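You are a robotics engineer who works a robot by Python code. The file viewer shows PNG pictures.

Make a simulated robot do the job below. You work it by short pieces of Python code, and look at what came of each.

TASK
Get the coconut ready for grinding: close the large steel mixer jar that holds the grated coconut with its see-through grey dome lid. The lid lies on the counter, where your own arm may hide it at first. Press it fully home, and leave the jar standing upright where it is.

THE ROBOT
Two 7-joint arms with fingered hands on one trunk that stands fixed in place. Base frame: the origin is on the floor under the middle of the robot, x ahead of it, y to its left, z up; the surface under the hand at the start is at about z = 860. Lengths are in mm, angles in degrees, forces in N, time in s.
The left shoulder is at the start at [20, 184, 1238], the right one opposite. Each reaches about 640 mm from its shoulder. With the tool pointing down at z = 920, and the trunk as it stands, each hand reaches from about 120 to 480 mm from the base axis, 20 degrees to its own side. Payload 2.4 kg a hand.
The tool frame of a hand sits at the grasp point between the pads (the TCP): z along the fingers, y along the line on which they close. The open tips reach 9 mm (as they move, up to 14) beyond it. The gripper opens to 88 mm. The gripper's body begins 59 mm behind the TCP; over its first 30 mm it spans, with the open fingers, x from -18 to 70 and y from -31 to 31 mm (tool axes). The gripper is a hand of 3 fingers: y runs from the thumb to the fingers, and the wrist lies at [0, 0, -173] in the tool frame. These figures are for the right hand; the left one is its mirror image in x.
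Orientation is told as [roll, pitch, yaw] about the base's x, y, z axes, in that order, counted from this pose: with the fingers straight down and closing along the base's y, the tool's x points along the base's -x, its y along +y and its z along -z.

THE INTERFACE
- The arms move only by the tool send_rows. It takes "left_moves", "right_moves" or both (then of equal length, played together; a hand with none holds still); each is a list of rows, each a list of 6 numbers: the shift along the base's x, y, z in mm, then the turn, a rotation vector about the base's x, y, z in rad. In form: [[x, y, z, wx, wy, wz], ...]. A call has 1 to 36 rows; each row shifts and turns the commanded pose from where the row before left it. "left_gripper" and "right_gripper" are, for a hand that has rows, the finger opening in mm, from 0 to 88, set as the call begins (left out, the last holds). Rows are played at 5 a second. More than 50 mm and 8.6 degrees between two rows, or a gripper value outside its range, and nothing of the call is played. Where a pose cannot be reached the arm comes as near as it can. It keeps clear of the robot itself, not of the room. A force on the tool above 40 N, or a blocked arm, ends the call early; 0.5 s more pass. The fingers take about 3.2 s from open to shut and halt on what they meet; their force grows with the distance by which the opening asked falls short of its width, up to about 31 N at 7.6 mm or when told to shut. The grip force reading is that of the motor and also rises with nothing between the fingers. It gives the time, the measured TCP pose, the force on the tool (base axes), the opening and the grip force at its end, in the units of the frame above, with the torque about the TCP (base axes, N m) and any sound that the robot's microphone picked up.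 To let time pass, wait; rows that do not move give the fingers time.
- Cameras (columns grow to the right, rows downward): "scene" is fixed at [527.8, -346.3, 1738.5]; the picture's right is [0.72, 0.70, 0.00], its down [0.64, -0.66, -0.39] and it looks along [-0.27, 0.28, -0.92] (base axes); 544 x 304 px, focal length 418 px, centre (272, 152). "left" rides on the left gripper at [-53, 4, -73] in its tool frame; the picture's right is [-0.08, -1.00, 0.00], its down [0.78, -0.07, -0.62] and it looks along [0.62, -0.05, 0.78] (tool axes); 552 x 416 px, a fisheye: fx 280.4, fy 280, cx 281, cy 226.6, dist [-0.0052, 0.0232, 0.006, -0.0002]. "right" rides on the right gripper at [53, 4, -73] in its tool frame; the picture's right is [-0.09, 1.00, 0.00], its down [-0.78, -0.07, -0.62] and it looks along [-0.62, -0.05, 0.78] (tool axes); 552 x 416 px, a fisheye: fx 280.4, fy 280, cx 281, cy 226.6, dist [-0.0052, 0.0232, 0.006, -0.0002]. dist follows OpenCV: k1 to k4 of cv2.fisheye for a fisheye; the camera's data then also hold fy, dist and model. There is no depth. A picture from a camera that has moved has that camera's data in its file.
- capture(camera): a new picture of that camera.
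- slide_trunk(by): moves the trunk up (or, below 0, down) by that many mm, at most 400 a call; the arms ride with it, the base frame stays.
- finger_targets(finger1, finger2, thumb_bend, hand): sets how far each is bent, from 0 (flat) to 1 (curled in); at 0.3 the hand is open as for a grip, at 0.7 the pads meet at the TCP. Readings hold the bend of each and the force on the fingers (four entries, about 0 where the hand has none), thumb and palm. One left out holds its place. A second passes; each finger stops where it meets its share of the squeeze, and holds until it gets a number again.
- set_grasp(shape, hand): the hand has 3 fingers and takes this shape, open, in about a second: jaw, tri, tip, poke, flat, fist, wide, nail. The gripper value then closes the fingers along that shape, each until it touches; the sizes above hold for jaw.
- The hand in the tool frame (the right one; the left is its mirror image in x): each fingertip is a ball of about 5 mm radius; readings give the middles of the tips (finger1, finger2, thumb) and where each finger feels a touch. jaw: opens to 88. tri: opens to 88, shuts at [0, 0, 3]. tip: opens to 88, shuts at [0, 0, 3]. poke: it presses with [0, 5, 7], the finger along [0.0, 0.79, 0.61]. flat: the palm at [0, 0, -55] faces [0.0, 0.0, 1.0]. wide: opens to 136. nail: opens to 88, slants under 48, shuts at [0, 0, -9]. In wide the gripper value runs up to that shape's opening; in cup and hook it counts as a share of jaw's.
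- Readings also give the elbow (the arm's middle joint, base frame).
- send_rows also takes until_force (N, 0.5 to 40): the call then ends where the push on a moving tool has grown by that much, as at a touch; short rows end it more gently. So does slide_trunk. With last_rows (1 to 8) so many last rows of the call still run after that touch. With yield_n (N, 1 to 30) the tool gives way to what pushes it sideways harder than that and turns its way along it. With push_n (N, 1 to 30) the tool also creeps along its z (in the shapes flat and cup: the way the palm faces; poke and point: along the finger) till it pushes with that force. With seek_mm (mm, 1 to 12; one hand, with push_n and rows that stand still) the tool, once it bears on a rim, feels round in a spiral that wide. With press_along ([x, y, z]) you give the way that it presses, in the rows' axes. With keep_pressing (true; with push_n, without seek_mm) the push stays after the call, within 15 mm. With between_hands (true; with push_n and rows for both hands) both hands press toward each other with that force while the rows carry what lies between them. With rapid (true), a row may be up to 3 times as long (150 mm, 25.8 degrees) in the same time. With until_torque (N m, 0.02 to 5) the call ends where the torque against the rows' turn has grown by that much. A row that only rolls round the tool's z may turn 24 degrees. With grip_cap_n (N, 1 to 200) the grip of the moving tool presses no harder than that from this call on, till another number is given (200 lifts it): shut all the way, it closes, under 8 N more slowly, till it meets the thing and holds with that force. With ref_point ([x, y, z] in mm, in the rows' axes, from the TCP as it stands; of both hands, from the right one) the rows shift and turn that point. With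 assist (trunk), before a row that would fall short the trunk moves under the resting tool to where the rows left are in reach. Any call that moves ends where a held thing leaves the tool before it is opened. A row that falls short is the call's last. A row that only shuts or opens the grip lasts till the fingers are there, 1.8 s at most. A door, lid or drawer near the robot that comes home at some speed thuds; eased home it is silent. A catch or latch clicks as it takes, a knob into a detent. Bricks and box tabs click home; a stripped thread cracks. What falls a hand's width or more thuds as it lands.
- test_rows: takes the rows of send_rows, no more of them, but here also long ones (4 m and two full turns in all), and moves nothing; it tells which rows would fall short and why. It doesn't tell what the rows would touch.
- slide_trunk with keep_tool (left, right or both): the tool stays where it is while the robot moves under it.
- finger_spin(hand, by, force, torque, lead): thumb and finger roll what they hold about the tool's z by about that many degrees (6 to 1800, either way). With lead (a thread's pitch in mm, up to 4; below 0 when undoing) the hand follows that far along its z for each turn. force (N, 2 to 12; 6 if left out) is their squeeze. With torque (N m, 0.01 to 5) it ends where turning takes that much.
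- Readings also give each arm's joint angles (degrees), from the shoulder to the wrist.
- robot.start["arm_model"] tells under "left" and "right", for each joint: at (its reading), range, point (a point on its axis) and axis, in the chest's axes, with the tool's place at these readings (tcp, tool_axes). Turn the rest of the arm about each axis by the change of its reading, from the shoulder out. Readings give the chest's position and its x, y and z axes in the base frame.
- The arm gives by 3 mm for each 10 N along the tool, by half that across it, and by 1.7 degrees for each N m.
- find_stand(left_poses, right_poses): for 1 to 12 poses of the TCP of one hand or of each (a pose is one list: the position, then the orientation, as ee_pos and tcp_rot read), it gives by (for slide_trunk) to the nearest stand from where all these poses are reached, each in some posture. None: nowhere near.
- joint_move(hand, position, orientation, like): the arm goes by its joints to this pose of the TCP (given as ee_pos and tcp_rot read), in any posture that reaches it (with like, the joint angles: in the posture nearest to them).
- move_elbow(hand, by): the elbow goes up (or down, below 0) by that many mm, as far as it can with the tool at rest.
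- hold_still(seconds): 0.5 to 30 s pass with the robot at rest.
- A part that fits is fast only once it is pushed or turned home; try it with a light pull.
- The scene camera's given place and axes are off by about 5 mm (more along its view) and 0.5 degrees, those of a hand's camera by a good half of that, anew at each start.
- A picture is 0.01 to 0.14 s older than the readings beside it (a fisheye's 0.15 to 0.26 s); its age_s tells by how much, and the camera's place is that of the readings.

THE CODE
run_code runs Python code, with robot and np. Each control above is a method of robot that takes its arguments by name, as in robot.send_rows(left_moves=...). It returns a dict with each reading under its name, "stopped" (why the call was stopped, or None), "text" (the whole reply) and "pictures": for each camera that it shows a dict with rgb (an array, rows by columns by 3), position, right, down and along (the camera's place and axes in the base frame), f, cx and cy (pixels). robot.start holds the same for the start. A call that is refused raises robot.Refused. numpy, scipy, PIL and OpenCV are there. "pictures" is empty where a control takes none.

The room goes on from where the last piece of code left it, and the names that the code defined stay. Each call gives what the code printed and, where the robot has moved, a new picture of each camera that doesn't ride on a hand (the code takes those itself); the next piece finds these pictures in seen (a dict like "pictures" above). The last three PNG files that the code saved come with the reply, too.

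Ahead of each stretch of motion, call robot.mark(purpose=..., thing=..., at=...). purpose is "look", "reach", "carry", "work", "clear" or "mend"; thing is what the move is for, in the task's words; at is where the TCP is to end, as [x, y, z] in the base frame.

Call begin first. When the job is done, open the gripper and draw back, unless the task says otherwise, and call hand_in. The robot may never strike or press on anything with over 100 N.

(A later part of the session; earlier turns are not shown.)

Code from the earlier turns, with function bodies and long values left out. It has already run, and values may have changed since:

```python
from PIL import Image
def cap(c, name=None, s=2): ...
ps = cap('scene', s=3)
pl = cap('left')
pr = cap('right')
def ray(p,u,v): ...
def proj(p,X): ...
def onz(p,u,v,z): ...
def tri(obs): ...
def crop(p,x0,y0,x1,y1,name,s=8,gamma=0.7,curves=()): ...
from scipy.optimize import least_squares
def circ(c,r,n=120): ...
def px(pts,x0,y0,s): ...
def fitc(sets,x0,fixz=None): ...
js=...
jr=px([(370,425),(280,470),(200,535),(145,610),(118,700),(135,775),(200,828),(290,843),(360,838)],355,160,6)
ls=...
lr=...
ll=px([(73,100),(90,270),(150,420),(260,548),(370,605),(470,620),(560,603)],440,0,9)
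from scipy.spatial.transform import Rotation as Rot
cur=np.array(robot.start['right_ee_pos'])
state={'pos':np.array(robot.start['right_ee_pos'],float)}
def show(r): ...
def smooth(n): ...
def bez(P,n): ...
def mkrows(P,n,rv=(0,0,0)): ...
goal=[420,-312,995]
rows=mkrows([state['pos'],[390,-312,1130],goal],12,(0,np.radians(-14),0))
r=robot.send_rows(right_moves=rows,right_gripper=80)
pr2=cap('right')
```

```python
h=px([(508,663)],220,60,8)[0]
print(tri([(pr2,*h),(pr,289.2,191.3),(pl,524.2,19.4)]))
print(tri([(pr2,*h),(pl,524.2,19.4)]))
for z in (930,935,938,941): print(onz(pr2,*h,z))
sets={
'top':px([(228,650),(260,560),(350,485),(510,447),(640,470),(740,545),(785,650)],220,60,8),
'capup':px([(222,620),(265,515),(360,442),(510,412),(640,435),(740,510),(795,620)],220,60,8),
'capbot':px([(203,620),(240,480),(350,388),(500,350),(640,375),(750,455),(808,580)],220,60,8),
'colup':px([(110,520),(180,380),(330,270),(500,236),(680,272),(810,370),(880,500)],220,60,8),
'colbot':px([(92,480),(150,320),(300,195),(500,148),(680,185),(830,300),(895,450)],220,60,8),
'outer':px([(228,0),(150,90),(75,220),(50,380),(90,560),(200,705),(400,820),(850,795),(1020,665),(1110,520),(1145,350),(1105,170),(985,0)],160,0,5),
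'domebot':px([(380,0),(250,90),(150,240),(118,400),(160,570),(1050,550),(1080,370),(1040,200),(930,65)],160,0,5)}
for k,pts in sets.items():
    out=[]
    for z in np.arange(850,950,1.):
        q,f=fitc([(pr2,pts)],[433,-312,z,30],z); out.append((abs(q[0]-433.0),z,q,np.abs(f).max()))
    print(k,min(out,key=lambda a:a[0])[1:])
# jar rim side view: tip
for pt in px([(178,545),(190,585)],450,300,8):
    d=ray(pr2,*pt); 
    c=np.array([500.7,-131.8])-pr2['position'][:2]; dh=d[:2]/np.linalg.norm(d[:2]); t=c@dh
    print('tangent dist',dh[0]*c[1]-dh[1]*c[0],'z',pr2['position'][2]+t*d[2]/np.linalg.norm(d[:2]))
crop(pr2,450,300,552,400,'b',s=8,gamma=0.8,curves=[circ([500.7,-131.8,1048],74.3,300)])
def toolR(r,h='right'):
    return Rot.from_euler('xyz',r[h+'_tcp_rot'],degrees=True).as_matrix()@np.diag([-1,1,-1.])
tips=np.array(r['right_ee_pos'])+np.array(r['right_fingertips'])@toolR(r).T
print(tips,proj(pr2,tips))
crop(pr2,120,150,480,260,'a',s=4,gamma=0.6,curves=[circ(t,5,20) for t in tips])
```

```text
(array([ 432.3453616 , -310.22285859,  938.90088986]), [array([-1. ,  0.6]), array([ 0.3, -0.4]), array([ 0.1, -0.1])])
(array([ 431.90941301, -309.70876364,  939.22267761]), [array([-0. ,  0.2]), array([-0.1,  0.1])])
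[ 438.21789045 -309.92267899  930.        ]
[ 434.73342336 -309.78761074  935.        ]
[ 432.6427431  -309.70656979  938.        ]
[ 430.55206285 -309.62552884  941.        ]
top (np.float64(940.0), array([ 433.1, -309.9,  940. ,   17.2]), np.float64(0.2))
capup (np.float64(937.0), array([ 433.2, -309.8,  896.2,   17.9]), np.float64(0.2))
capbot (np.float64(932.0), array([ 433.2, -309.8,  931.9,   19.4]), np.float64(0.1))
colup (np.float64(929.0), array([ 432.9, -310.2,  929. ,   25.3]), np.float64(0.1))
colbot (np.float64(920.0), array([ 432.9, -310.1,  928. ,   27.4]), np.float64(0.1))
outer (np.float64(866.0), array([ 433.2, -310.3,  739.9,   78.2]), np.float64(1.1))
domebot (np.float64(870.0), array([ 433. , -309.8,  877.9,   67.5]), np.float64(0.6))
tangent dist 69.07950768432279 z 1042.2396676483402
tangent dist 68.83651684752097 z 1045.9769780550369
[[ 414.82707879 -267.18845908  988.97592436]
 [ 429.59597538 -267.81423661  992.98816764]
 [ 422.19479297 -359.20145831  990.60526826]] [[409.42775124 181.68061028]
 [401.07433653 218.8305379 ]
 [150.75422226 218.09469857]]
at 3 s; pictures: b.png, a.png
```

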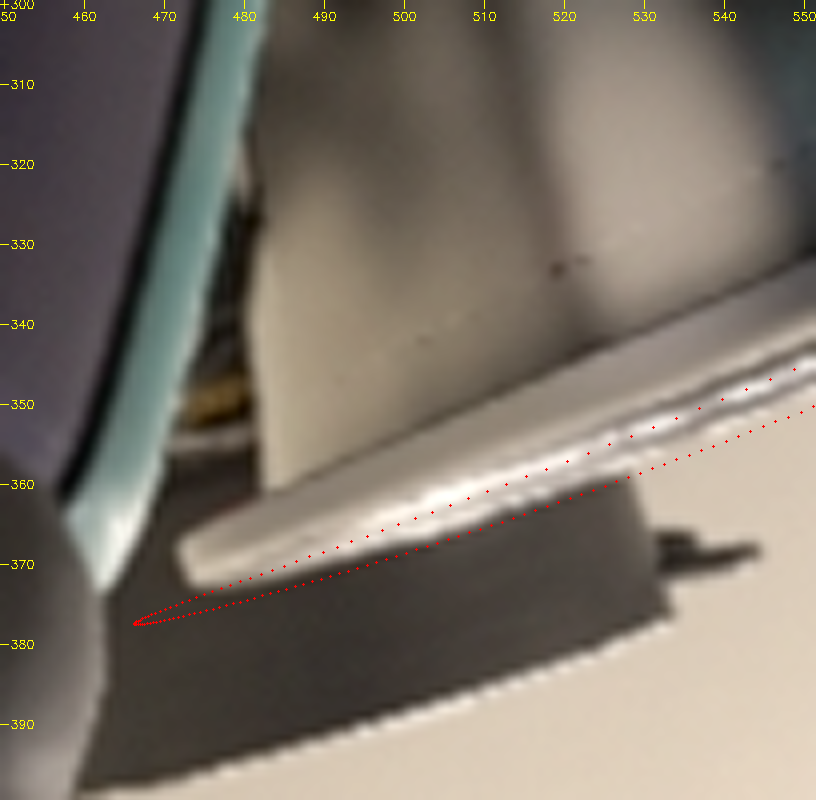

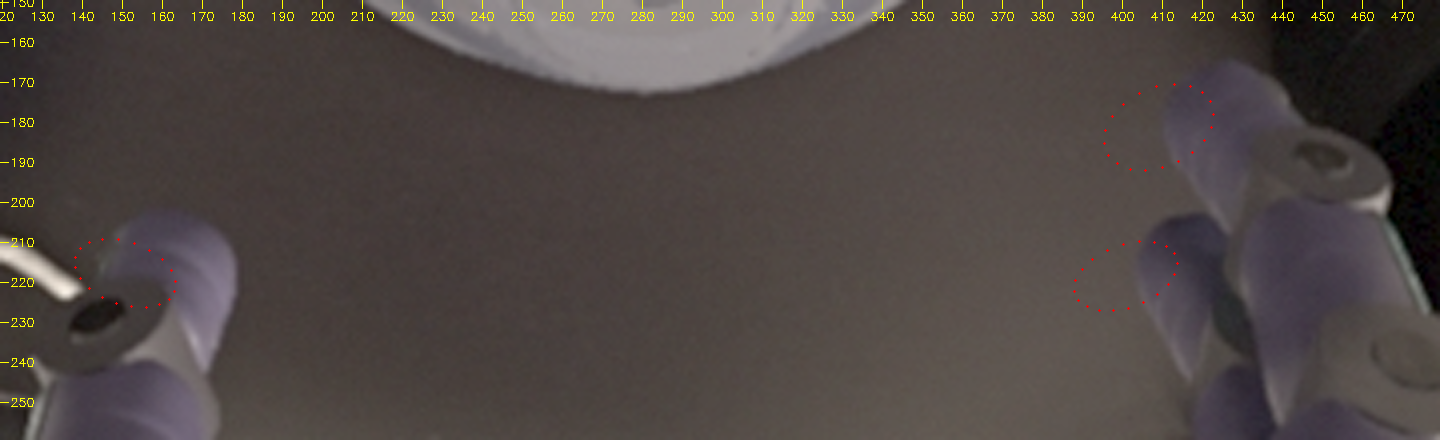

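```python
def multi(items,name,s=8,gamma=0.6):
    ims=[]
    for p,b in items:
        crop(p,*b,'/tmp/_t',s=s,gamma=gamma); ims.append(np.array(Image.open('/tmp/_t.png')))
    H=max(i.shape[0] for i in ims)
    Image.fromarray(np.hstack([np.pad(i,((0,H-i.shape[0]),(0,0),(0,0))) for i in ims])).save(name+'.png')
multi([(pr2,(135,180,195,260)),(pr2,(395,160,455,240))],'a',s=10)
multi([(pl,(110,160,170,240)),(pl,(385,180,445,260))],'b',s=10,gamma=0.8)
multi([(ps,(105,155,145,205)),(ps,(155,115,195,165)),(ps,(265,30,305,80))],'c',s=12,gamma=0.7)
```

```text
at 3 s; pictures: b.png, _t.png, c.png
```

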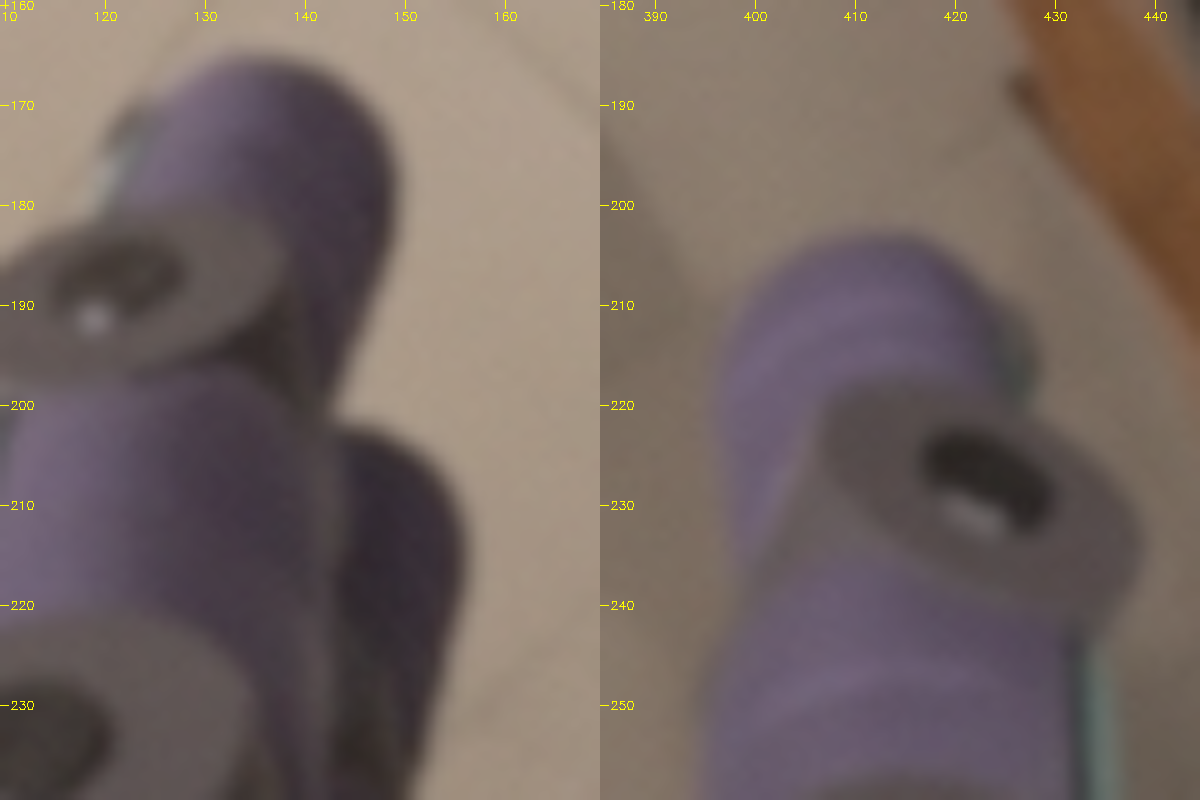

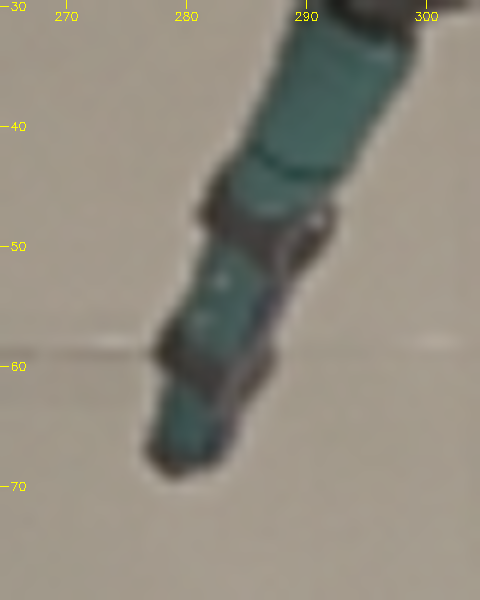

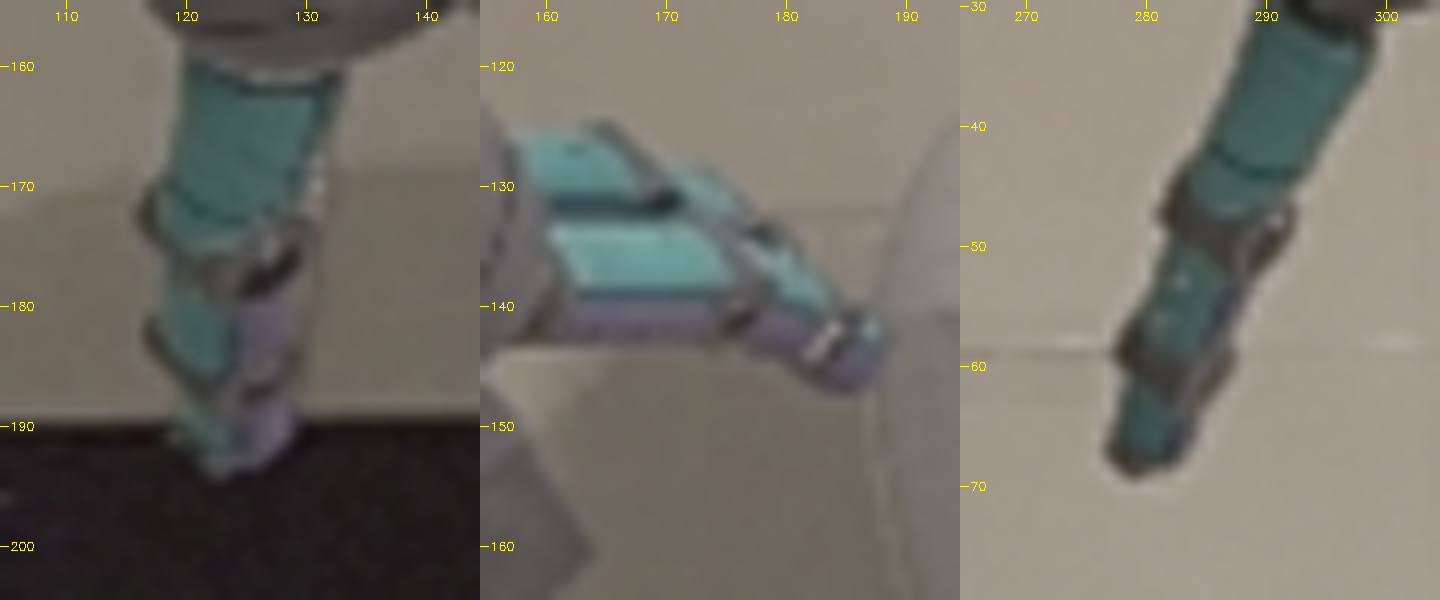

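View /workdir/runs/start0/a.png

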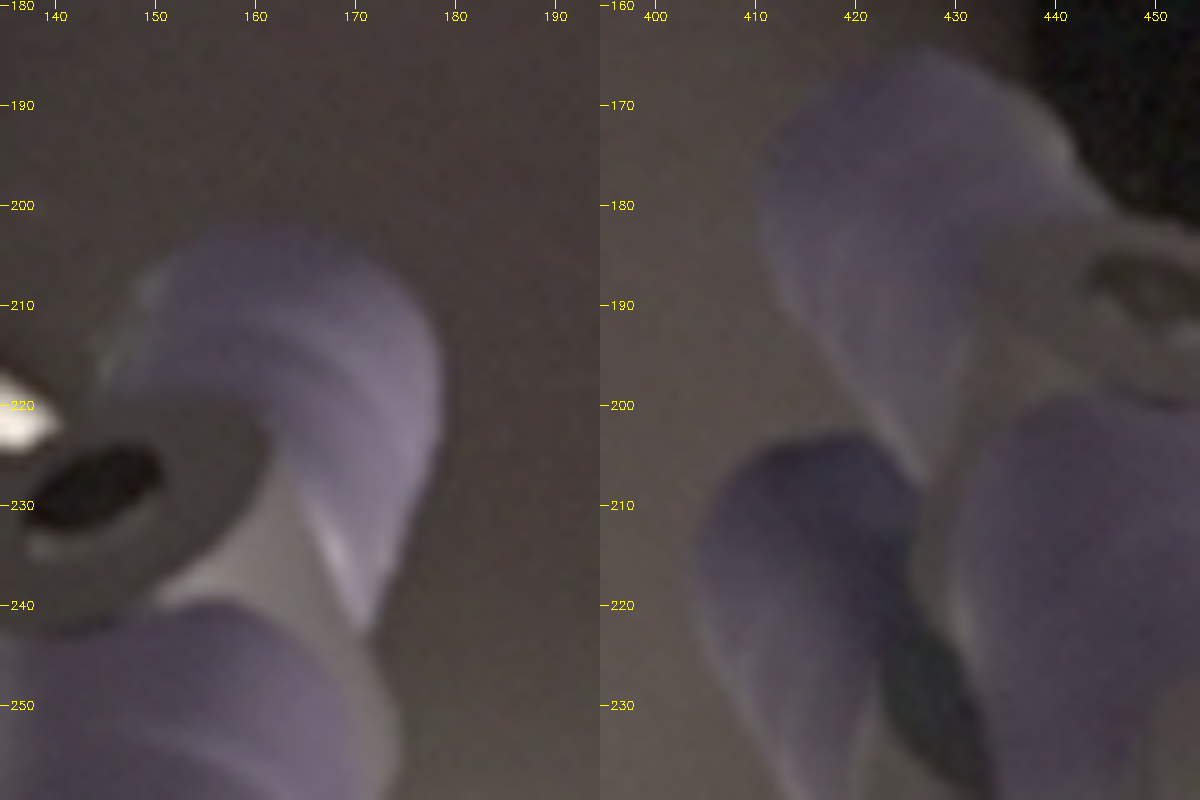

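```python
r2=r; S=robot.start
def corr(p,e):
    B=np.c_[p['right'],p['down'],p['along']]
    q=dict(p); q['position']=p['position']+B@e[:3]
    B2=B@Rot.from_rotvec(np.radians(e[3:6])).as_matrix()
    q['right'],q['down'],q['along']=B2.T; return q
def tipsW(r,h,loc=None):
    return np.array(r[h+'_ee_pos'])+np.array(r[h+'_fingertips'] if loc is None else loc)@toolR(r,h).T
nom=[[8,49,3],[-8,49,3],[0,-50.3,3]]; nomL=[[-8,49,3],[8,49,3],[0,-50.3,3]]
def cres(p,pts,c,rad):
    uv=proj(p,circ(c,rad,720)); o=[]
    for q in pts:
        i=np.argmin(((uv-q)**2).sum(1)); t=uv[(i+1)%720]-uv[i-1]; t/=np.linalg.norm(t)
        d=q-uv[i]; o.append(t[0]*d[1]-t[1]*d[0])
    return np.array(o)
jtip=px([(180,565)],450,300,8)[0]
def res(x,verbose=False):
    es,er,el=x[:6],x[6:12],x[12:18]; L=x[18:21]; zo,ro=x[21:23]; J=x[23:26]; rj=x[26]
    s=corr(ps,es);a=corr(pr,er);b=corr(pr2,er);l=corr(pl,el)
    o={}
    o['prior']=np.r_[es/[4,4,7,.4,.4,.4],er/[3,3,3,.3,.3,.3],el/[3,3,3,.3,.3,.3]]
    o['tipR']=(proj(b,tipsW(r2,'right',[[8,45,3.4],[-8,45,3.4],[0,-46.3,3.4]]))-[[425.3,179.5],[417.1,216],[162.7,218]]).ravel()/1.5
    o['tipL']=(proj(l,tipsW(S,'left',nomL))-[[135,179],[143.2,214.5],[411.1,217.8]]).ravel()/1.5
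    o['tipS']=(proj(s,np.r_[tipsW(S,'right',nom)[1:],tipsW(S,'left',nomL)[2:]])-[[184.7,143.7],[125,189.7],[280.2,65.5]]).ravel()/0.8
    o['hole']=np.r_[proj(s,L)[0]-[245.6,276.5],proj(a,L)[0]-[289.2,191.3],(proj(b,L)[0]-h)/2,proj(l,L)[0]-[524.2,19.4]]/0.4
    C=[L[0],L[1],zo]
    o['lid']=np.r_[cres(s,ls,C,ro),cres(a,lr,C,ro),cres(l,ll,C,ro),cres(b,sets['outer'],C,ro)/2]/1.0
    o['jar']=np.r_[cres(s,js,J,rj)/.6,cres(a,jr,J,rj)/1.2]
    d=ray(b,*jtip); c=J[:2]-b['position'][:2]; dh=d[:2]/np.linalg.norm(d[:2])
    o['jt']=np.array([dh[0]*c[1]-dh[1]*c[0]-rj, b['position'][2]+(c@dh)*d[2]/np.linalg.norm(d[:2])-J[2]])/0.7
    if verbose:
        for k,v in o.items(): print(k,v.round(1))
    return np.concatenate(list(o.values()))
x0=np.r_[np.zeros(18),433,-313,938,866,78,500,-132,1045,75]
sol=least_squares(res,x0,diff_step=None); res(sol.x,True)
sd=np.sqrt(np.diag(np.linalg.inv(sol.jac.T@sol.jac)))
np.set_printoptions(suppress=True,linewidth=150)
print(sol.x[:18].reshape(3,6).round(2)); print(sol.x[18:].round(1)); print(sd[18:].round(1))
```

```text
prior [-0.3 -0.3 -0.8  0.1  1.   0.5 -2.   0.3  0.5  0.8  0.9  0.4  0.2  0.5
 -0.2  0.7  0.3 -0.2]
tipR [-0.4 -0.1 -0.7  1.   0.1 -0.6]
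tipL [-0.1 -0.3  0.   1.1 -0.2 -0.6]
tipS [ 0.3 -0.1 -0.5 -0.6  0.2  0.1]
hole [ 0.4  0.4 -0.4  0.9  0.1 -0.4 -0.2  0.8]
lid [-0.  -0.3 -0.3 -0.   0.2 -0.2 -0.9 -0.9 -0.4 -0.1  0.   0.  -0.2  0.
 -0.  -0.2 -0.1 -0.3 -0.   0.4  0.2  0.2  0.4  0.6  0.4  0.3  0.   0.
  0.4  0.7  0.7  0.4  0.6  0.9 -0.4 -0.8 -0.2 -0.1  0.2  0.1  0.1  0.1
 -0.5 -0.6 -0.2 -0.1  0.4]
jar [-0.1  0.6  0.5 -0.1 -0.7 -0.2 -0.4  0.4  0.3 -0.2  0.7 -0.4 -1.6 -0.9
  0.1  0.8  1.1  0.9  0.7  0.7  0.6  0.3  0.4]
jt [-0.6  0.4]
[[-1.18 -1.2  -5.82  0.06  0.42  0.21]
 [-5.98  0.89  1.61  0.23  0.26  0.12]
 [ 0.61  1.45 -0.52  0.21  0.1  -0.06]]
[ 434.3 -315.1  936.   863.8   79.1  504.1 -128.  1042.9   76.4]
[0.9 0.5 1.2 1.5 0.4 0.9 0.9 0.9 0.4]
at 3 s; pictures: none, as the robot has not moved
```

```python
X=sol.x.copy(); ES,ER,EL=X[:6],X[6:12],X[12:18]
b=corr(pr2,ER)
for k,pts in sets.items():
    out=[]
    for z in np.arange(850,950,.5):
        q,f=fitc([(b,pts)],[433,-312,z,30],z); out.append((abs(q[0]-434.3),z,q[[0,1,3]]))
    print(k,min(out,key=lambda a:a[0])[1:])
p0=np.array(r2['right_ee_pos']); goal=np.array([433.4,-314.5,927.3])
rows=mkrows([p0,[433,-314.5,960],goal],9)
robot.mark(purpose='reach',thing='see-through grey dome lid',at=[float(v) for v in goal])
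r3=robot.send_rows(right_moves=rows,right_gripper=66,until_force=4); show(r3)
pr3=cap('right')
```

```text
top (np.float64(939.0), array([ 434.2, -315.3,   17.2]))
capup (np.float64(936.0), array([ 434.3, -315.2,   18. ]))
capbot (np.float64(931.0), array([ 434.3, -315.1,   19.4]))
colup (np.float64(927.5), array([ 434.3, -315.5,   25.5]))
colbot (np.float64(918.5), array([ 434.3, -315.4,   27.6]))
outer (np.float64(864.0), array([ 434.3, -315.2,   78.7]))
domebot (np.float64(867.5), array([ 434.4, -314.8,   68.1]))
t 6.2
stopped None
right_ee_pos [433.0, -313.0, 928.7]
right_tcp_rot [0.0, -13.7, -0.1]
right_force [-0.7, 0.2, 0.4]
right_wrist_torque [0.03, 0.01, -0.02]
right_grip_width 65.6
right_grasp_force 0.2
right_bend [0.4, 0.4, 0.4]
right_finger forces [0.0, 0.1, 0.0, 0.0, 0.0, 0.1]
right_fingertips [[8.0, 38.5, 3.3], [-7.8, 38.8, 2.7], [0.9, -38.7, 3.6]]
right_elbow [260.3, -199.8, 1232.5]
at 6 s; pictures: scene, right.png
```

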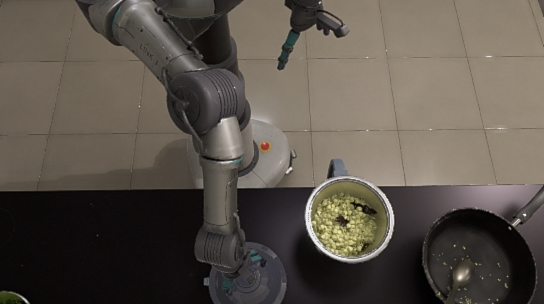

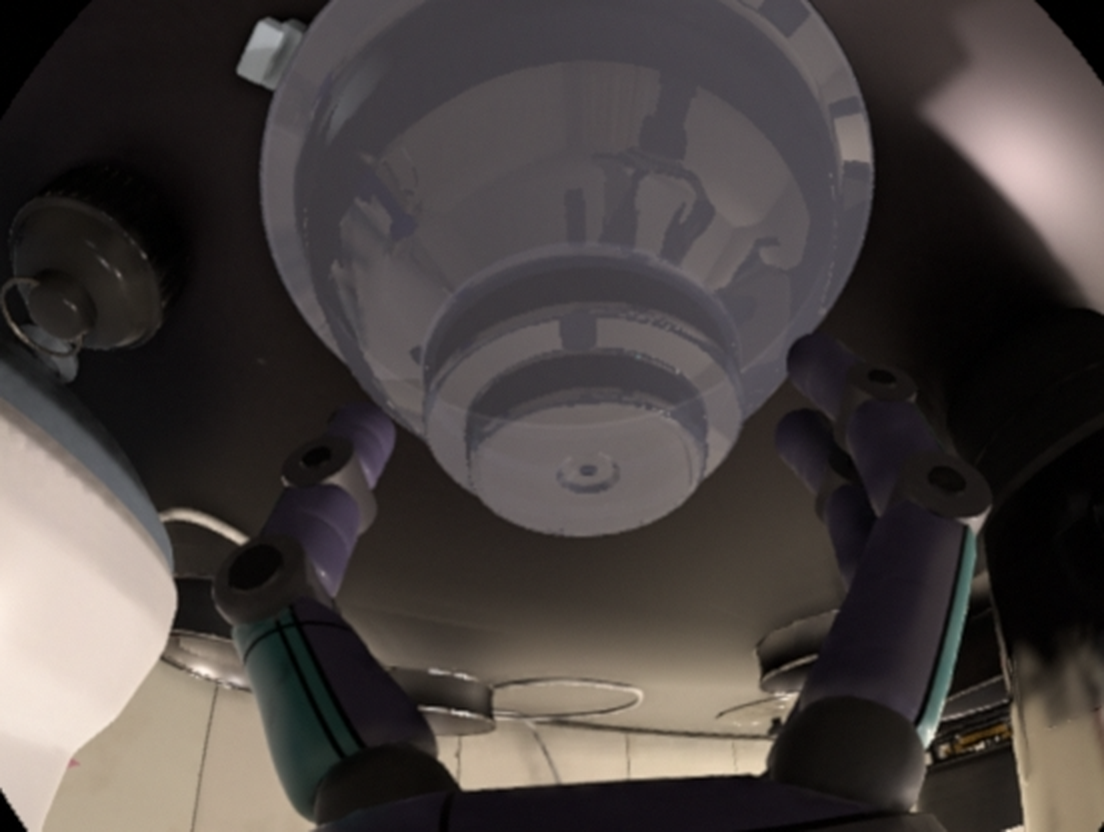

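```python
c3=corr(pr3,ER)
print(tri([(c3,293.5,234.7),(b,*h),(corr(pl,EL),524.2,19.4),(corr(ps,ES),245.6,276.5)]))
print(onz(c3,293.5,234.7,936.5), tipsW(r3,'right'))
L=[434.3,-315.1]
crop(c3,160,100,450,290,'a',s=4,gamma=0.8,curves=[circ(L+[939],17.2),circ(L+[931],19.4),circ(L+[927.5],25.5),circ(L+[918.5],27.6),tipsW(r3,'right')])
```

```text
(array([ 434.31905117, -315.36468288,  936.02449314]), [array([ 2.6, -0.1]), array([-0.5, -0.1]), array([0.1, 0.4]), array([0.1, 0.3])])
[ 433.60496186 -316.12853735  936.5       ] [[ 426.07637871 -274.48785735  923.59918274]
 [ 441.28525235 -274.21440141  927.92415492]
 [ 432.91067894 -351.69990305  924.98926884]]
at 6 s; pictures: a.png
```

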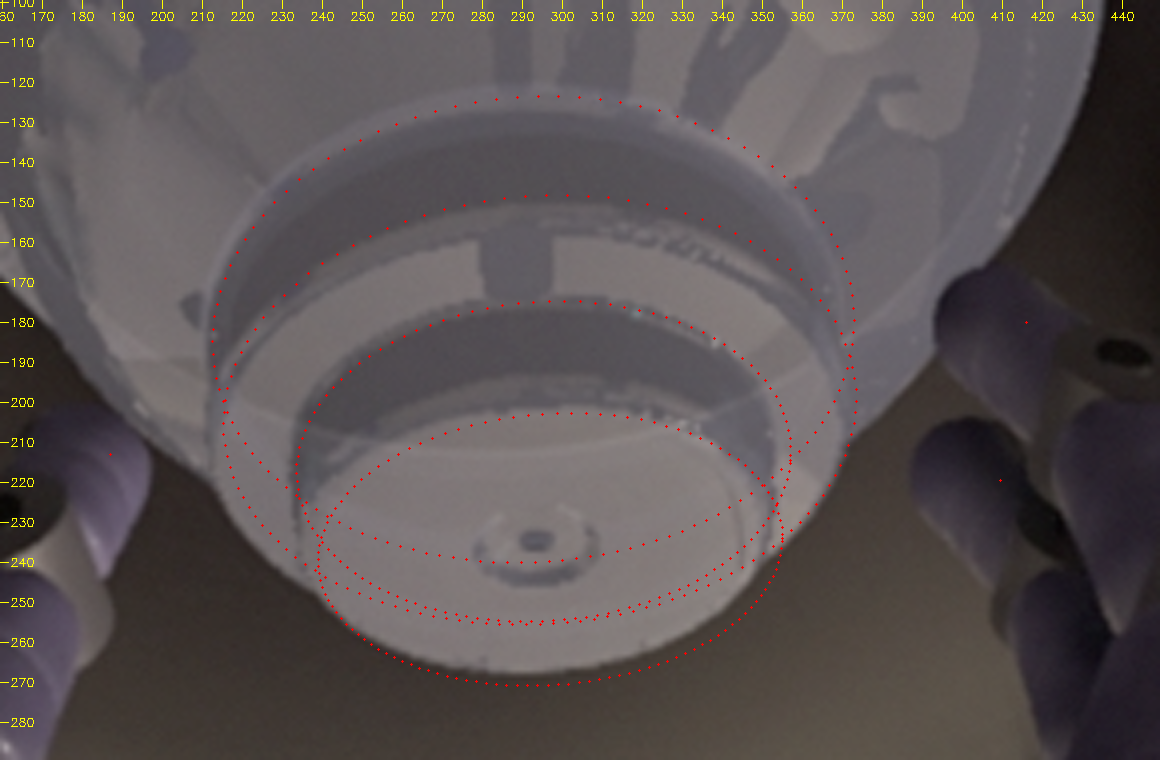

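```python
robot.mark(purpose='reach',thing='see-through grey dome lid',at=[433.2,-314.6,927.0])
r4=robot.send_rows(right_moves=[[0.2,-1.6,-1.7,0,0,0]]+[[0]*6]*6,right_gripper=0,grip_cap_n=18); print(r4['text'])
pr4=cap('right')
```

```text
t: 7.9
left_ee_pos: [275.4, -10.9, 1192.5]
left_tcp_rot: [0.1, 0.0, 0.0]
left_force: [0.5, -0.4, 0.7]
left_mean force: [0.03, 0.05, 0.0]
left_wrist_torque: [0.02, 0.02, 0.03]
left_grip_width: 87.8
left_grasp_force: 0.1
left_shape: jaw
left_bend: [0.3, 0.3, 0.3]
left_finger forces: [0.1, 0.0, 0.1, 0.0, 0.0, 0.0]
left_fingertips: [[-7.9, 48.5, 2.6], [8.3, 49.2, 2.5], [0.8, -51.0, 2.2]]
left_joint angles: [126.0, 10.6, 79.1, 96.3, 125.0, 83.7, -9.8]
left_elbow: [216.7, 201.8, 1374.8]
right_ee_pos: [433.1, -315.0, 926.9]
right_tcp_rot: [0.0, -13.7, -0.1]
right_force: [-0.2, 0.0, 0.3]
right_mean force: [0.02, 0.15, -0.1]
right_wrist_torque: [0.0, 0.0, 0.02]
right_grip_width: 45.6
right_grasp_force: 18.2
right_shape: jaw
right_bend: [0.51, 0.5, 0.48]
right_finger forces: [8.4, 8.8, 0.0, 0.0, 17.5, 0.0]
right_fingertips: [[8.0, 26.2, 3.4], [-7.3, 27.6, 3.6], [0.3, -30.4, 3.3]]
right_touch: [[6.8, 24.3, 3.6], [-7.8, 25.0, 2.6], [-0.4, -27.3, 2.8]]
right_joint angles: [93.3, -0.3, -39.2, 63.3, -106.3, 40.3, 29.6]
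right_elbow: [260.9, -201.9, 1233.2]
right joints allow a turn about the tool's z of: [140.0, -230.0]
trunk travel left (down, up): [-451.0, 379.0]
chest position: [-0.0, 0.8, 1238.2]
chest axes: [[1.0, 0.0, -0.0003], [0.0, 1.0, 0.0001], [0.0003, -0.0001, 1.0]]
at 8 s; pictures: scene, right.png
```

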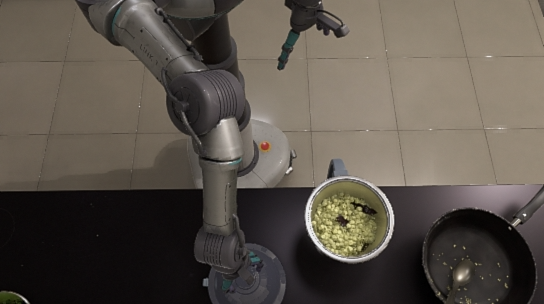

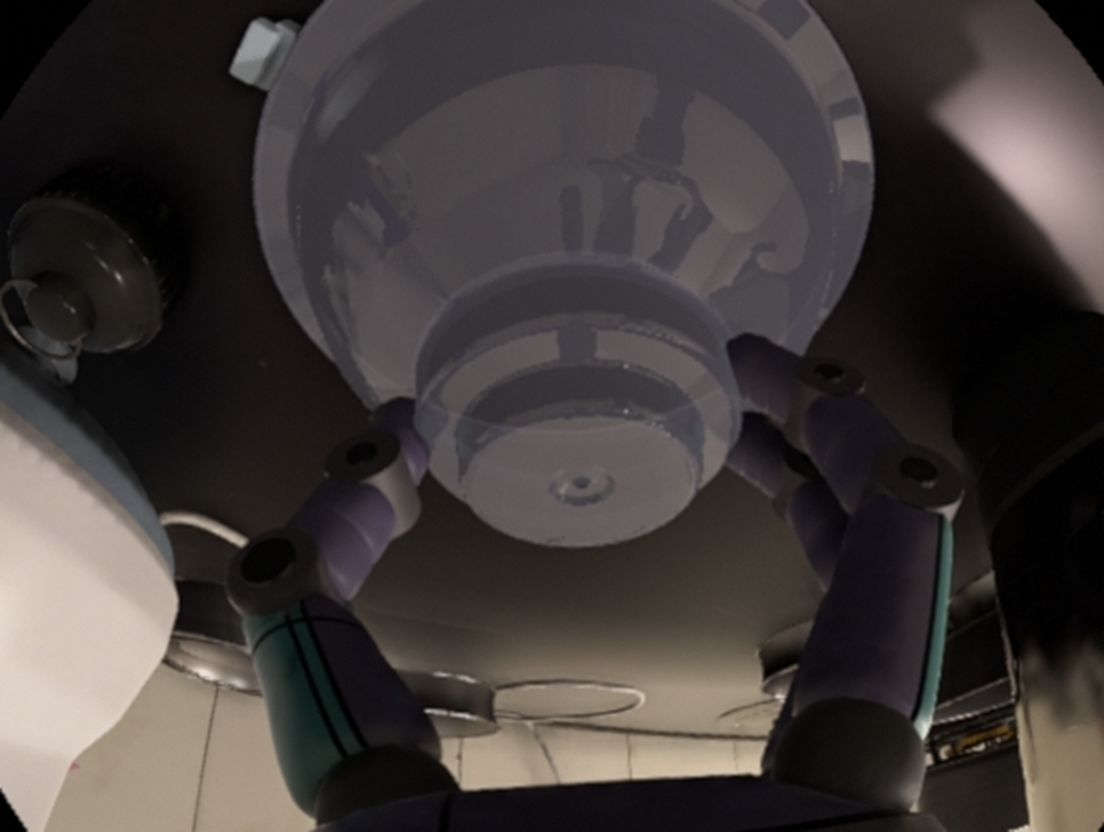

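```python
p0=np.array(r4['right_ee_pos'])
rows=mkrows([p0,[433,-315,1060],[440,-298,1135]],12)
robot.mark(purpose='carry',thing='see-through grey dome lid',at=[503,-127,1110])
r5=robot.send_rows(right_moves=rows); show(r5); print(r5.get('right_touch'))
pr5=cap('right')
```

```text
t 10.7
stopped None
right_ee_pos [441.4, -298.9, 1133.7]
right_tcp_rot [0.0, -13.7, -0.1]
right_force [-0.5, 0.4, 0.2]
right_wrist_torque [0.02, -0.02, 0.03]
right_grip_width 44.8
right_grasp_force 18.0
right_bend [0.51, 0.5, 0.5]
right_finger forces [8.6, 9.4, 0.1, 0.0, 18.3, 0.0]
right_fingertips [[8.0, 26.2, 3.4], [-7.3, 27.6, 3.6], [-0.5, -29.6, 2.5]]
right_elbow [230.8, -158.8, 1350.6]
[[6.4, 23.4, 3.7], [-8.1, 24.7, 2.9], [0.8, -27.0, 2.0]]
at 11 s; pictures: scene, right.png
```

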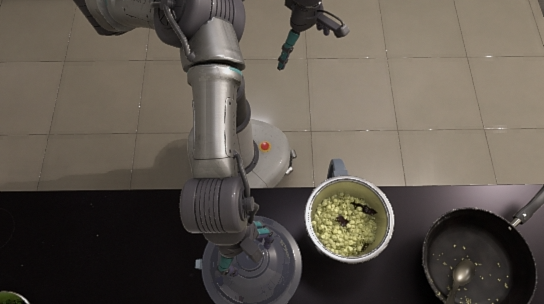

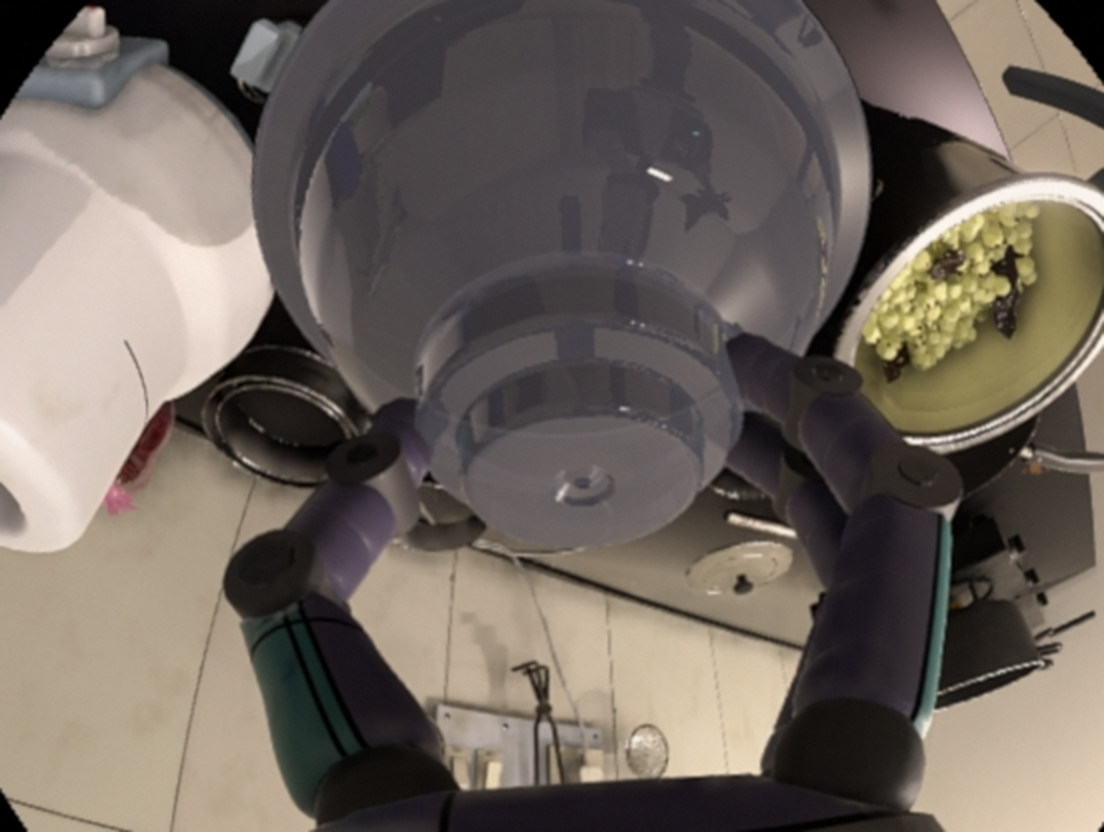

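```python
ps5=robot.capture(camera='scene')['pictures']['scene']; pr5=robot.capture(camera='right')['pictures']['right']
pl5=cap('left')
crop(pr5,405,75,552,235,'a',s=6,gamma=0.9)
crop(ps5,185,200,315,304,'b',s=8,gamma=0.7)
```

```text
at 11 s; pictures: left.png, a.png, b.png
```

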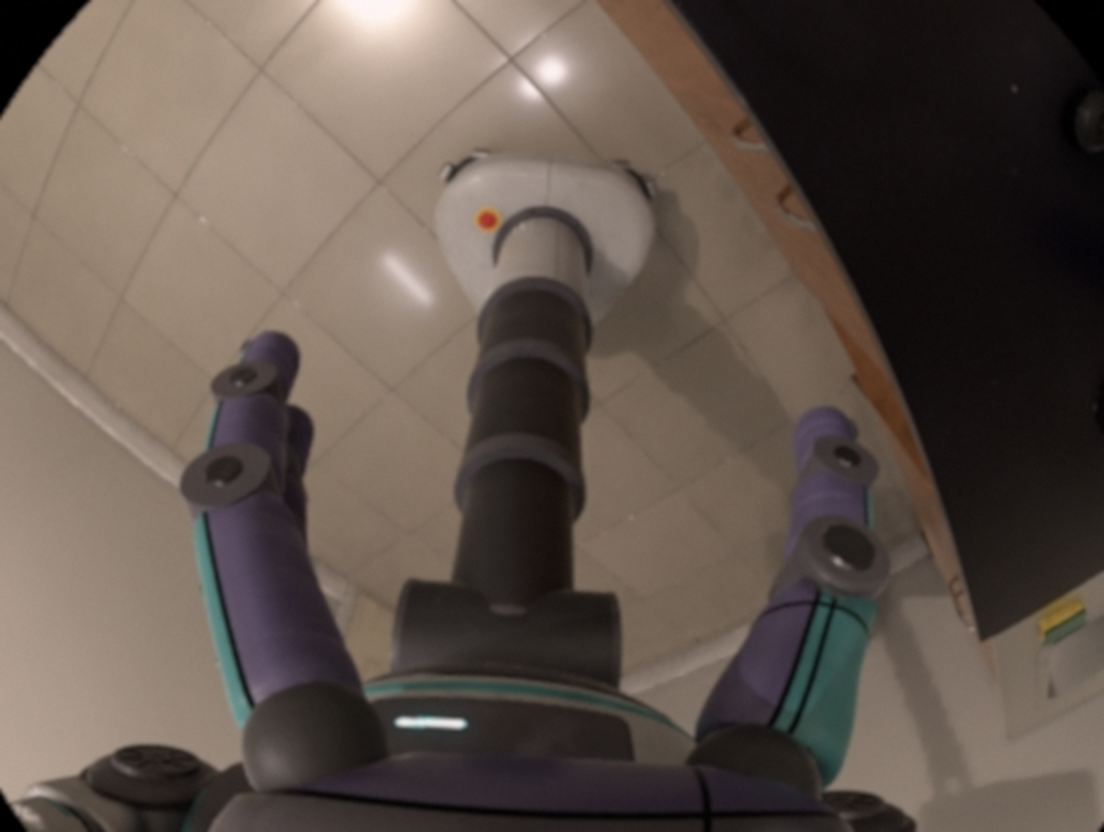

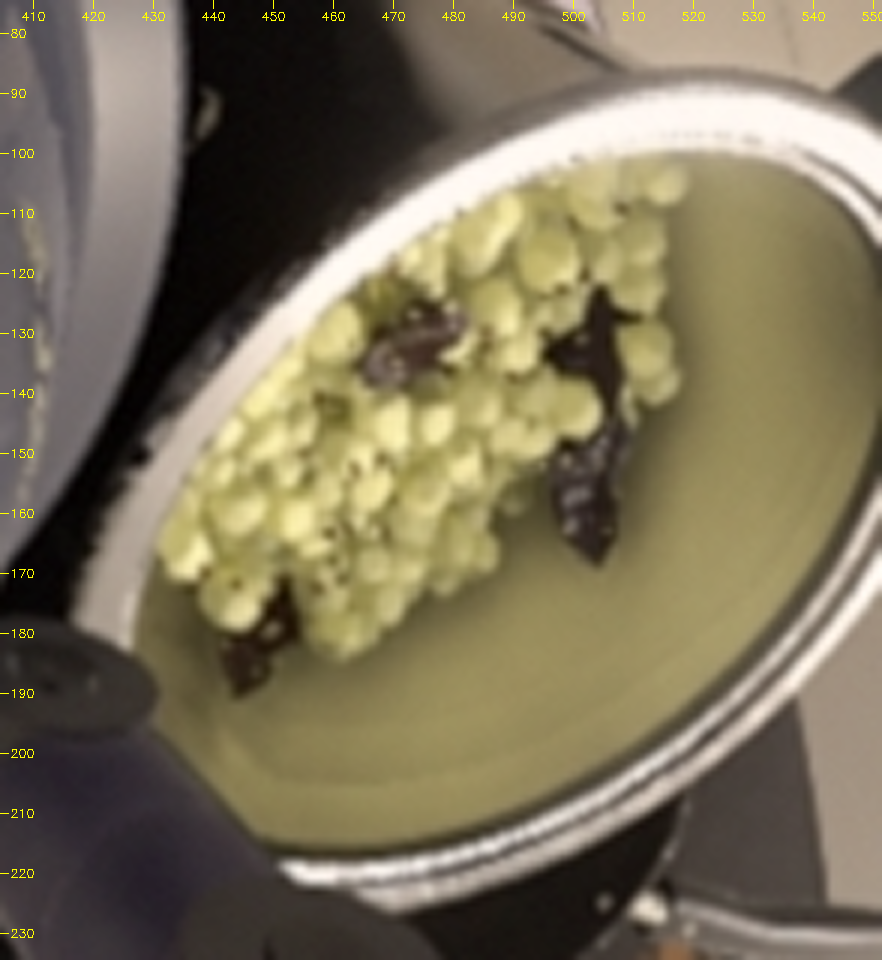

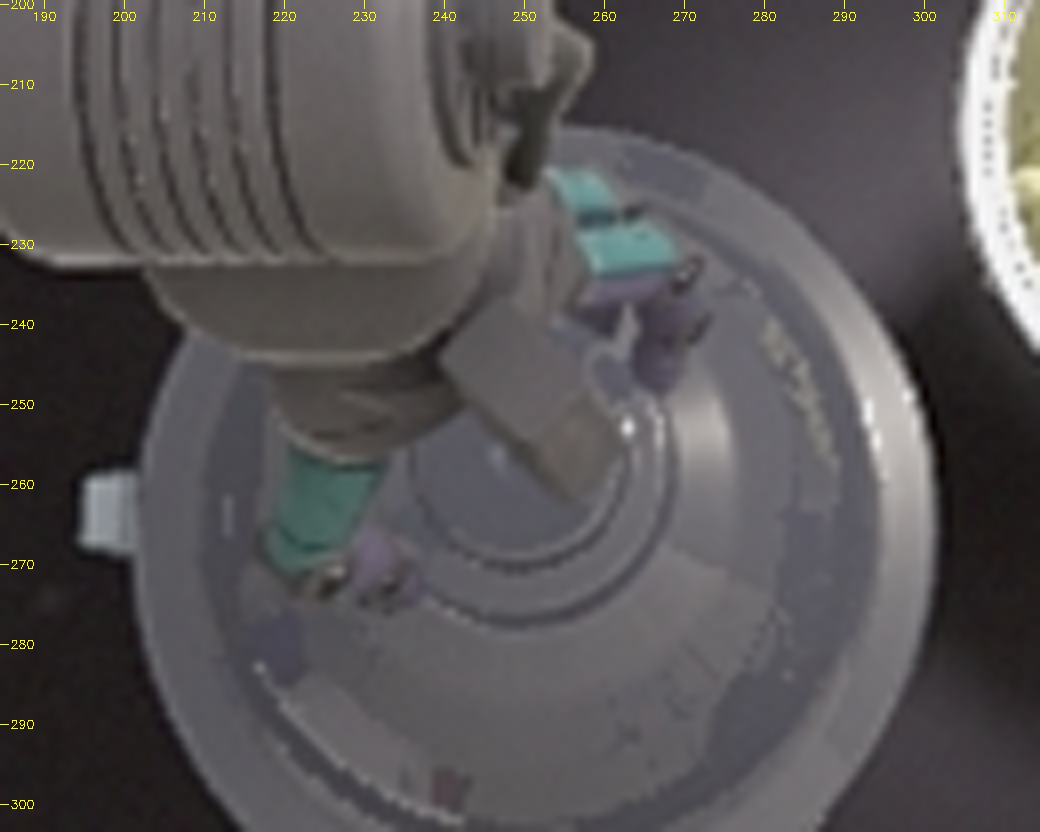

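```python
j5=px([(70,610),(105,490),(190,360),(300,250),(450,135),(580,80),(700,66),(830,90),(878,600),(795,700),(680,800),(540,878),(410,912)],405,75,6)
l5=px([(185,335),(145,430),(133,530),(150,650),(200,765),(250,828),(830,825),(900,700),(937,540),(915,390),(850,265),(750,180),(650,138),(570,125)],185,200,8)
l5h=px([(328,0),(280,70),(257,140),(252,200),(268,275),(300,328),(815,0),(850,60),(869,130),(870,200),(850,275),(820,330)],0,0,2)
h5=(290.3,241.3)
def res2(x,verbose=False):
    es,er=x[:6],x[6:12]; L=x[18:21]; zo,ro=x[21:23]; J=x[23:26]; rj=x[26]; L5=x[27:30]
    s=corr(ps5,es); c=corr(pr5,er); c['position']=c['position']+x[30:33]
    C=L5-[0,0,L[2]-zo]
    o={'j5':cres(c,j5,J,rj)/1.2,'l5':cres(s,l5,C,ro)/.7,'l5h':cres(c,l5h,C,ro)/2,'h5':(proj(c,L5)[0]-h5)/1.0,'n':x[30:33]/.4,
       'h3':(proj(corr(pr3,er),L)[0]-[293.5,234.7])/2}
    if verbose:
        for k,v in o.items(): print(k,v.round(1))
    return np.r_[res(x[:27],verbose),np.concatenate(list(o.values()))]
sol=least_squares(res2,np.r_[X,442,-301,1143,0,0,0]); res2(sol.x,True)
sd=np.sqrt(np.diag(np.linalg.inv(sol.jac.T@sol.jac)))
print(sol.x[:18].reshape(3,6).round(2)); print(sol.x[18:].round(1)); print(sd[18:].round(1))
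X2=sol.x.copy(); off=X2[27:30]-r5['right_ee_pos']; print('off',off)
```

```text
j5 [-0.2  0.8  0.5 -0.2  0.8  1.   0.2  0.1  2.   2.2  2.7  2.9  1.9]
l5 [ 0.6  0.8  0.1 -0.6 -0.7 -0.8  1.2 -0.5 -0.2  0.1  1.   0.7  0.3  0.2]
l5h [-0.8 -0.5 -0.1  0.6  1.3  1.   0.9  0.  -0.9 -1.2 -0.8  0.1]
h5 [0.1 0.2]
n [-0.4  0.6 -2.2]
h3 [ 0.6 -0.3]
prior [-0.2 -0.4 -1.4  0.2  1.   0.1 -1.8  0.3  0.7  0.5  0.5 -0.4  0.2  0.5 -0.2  0.8  0.5 -0.4]
tipR [-0.2  0.1 -0.7  1.3 -0.8 -1. ]
tipL [-0.1 -0.3  0.   1.  -0.2 -0.4]
tipS [ 1.  -0.1  0.7 -1.2  0.4  1.1]
hole [ 0.4  0.4 -0.1  0.7 -1.  -0.2 -0.3  0.7]
lid [-0.  -0.3 -0.3 -0.   0.2 -0.1 -0.8 -0.9 -0.3  0.   0.1  0.2 -0.   0.  -0.  -0.3 -0.3 -0.5 -0.4 -0.1 -0.2 -0.1  0.2  0.5  0.4  0.5  0.2  0.1  0.5
  0.7  0.7  0.3  0.5  0.7 -0.3 -0.8 -0.2 -0.2  0.2  0.  -0.  -0.1 -0.7 -0.8 -0.3 -0.1  0.4]
jar [-0.6 -0.1 -0.4 -1.1 -1.6 -1.  -1.  -0.1  0.1 -0.3  0.7 -0.4 -1.7 -1.3  0.7  1.4  1.7  1.4  0.9  0.5 -0.  -0.6 -0.6]
jt [-1.6 -1.4]
[[ -0.79  -1.4  -10.09   0.07   0.39   0.05]
 [ -5.47   0.79   2.09   0.16   0.15  -0.13]
 [  0.56   1.47  -0.54   0.25   0.14  -0.13]]
[ 435.2 -315.5  935.1  863.1   79.4  504.6 -126.9 1043.4   77.3  444.2 -301.5 1143.3   -0.2    0.3   -0.9]
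[0.8 0.4 0.9 1.2 0.3 0.8 0.8 0.8 0.3 0.7 0.5 0.7 0.4 0.3 0.4]
off [ 2.82305393 -2.59284205  9.58826617]
at 11 s; pictures: none, as the robot has not moved
```

```python
ES,ER,EL=X2[:6],X2[6:12],X2[12:18]
print('counter',tri([(corr(ps,ES),97,235),(corr(pr,ER),162.7,6)]))
p0=np.array(r5['right_ee_pos']); goal=np.array([502,-124.5,1135])
rows=mkrows([p0,[448,-280,1160],[500,-130,1160],goal],12)
t=robot.test_rows(right_moves=rows+[[0,0,-40,0,0,0]])['text']; print(t)
if t.startswith('every'):
    robot.mark(purpose='carry',thing='see-through grey dome lid',at=[502,-124.5,1110])
    r6=robot.send_rows(right_moves=rows); show(r6)
    pr6=cap('right'); ps6=robot.capture(camera='scene')['pictures']['scene']
    crop(ps6,285,150,420,285,'a',s=7)
```

```text
counter (array([ 144.26087299, -469.83740787,  871.94735829]), [array([ 0.3, -0. ]), array([-0.4, -0.2])])
every row is in reach
right fingertips at the last pose, as now bent (base frame): [[493.0, -98.0, 1091.0], [508.0, -97.0, 1095.0], [500.0, -154.0, 1094.0]]
t 13.4
stopped None
right_ee_pos [500.5, -123.7, 1135.9]
right_tcp_rot [0.3, -14.1, -0.1]
right_force [0.0, -0.3, -1.0]
right_wrist_torque [0.02, -0.01, -0.04]
right_grip_width 44.8
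right_grasp_force 18.5
right_bend [0.51, 0.5, 0.5]
right_finger forces [8.6, 9.6, 0.0, 0.1, 18.4, 0.0]
right_fingertips [[8.0, 26.2, 3.4], [-7.3, 27.6, 3.6], [-0.5, -29.6, 2.5]]
right_elbow [234.8, -107.9, 1310.6]
at 13 s; pictures: scene, right.png, a.png
```

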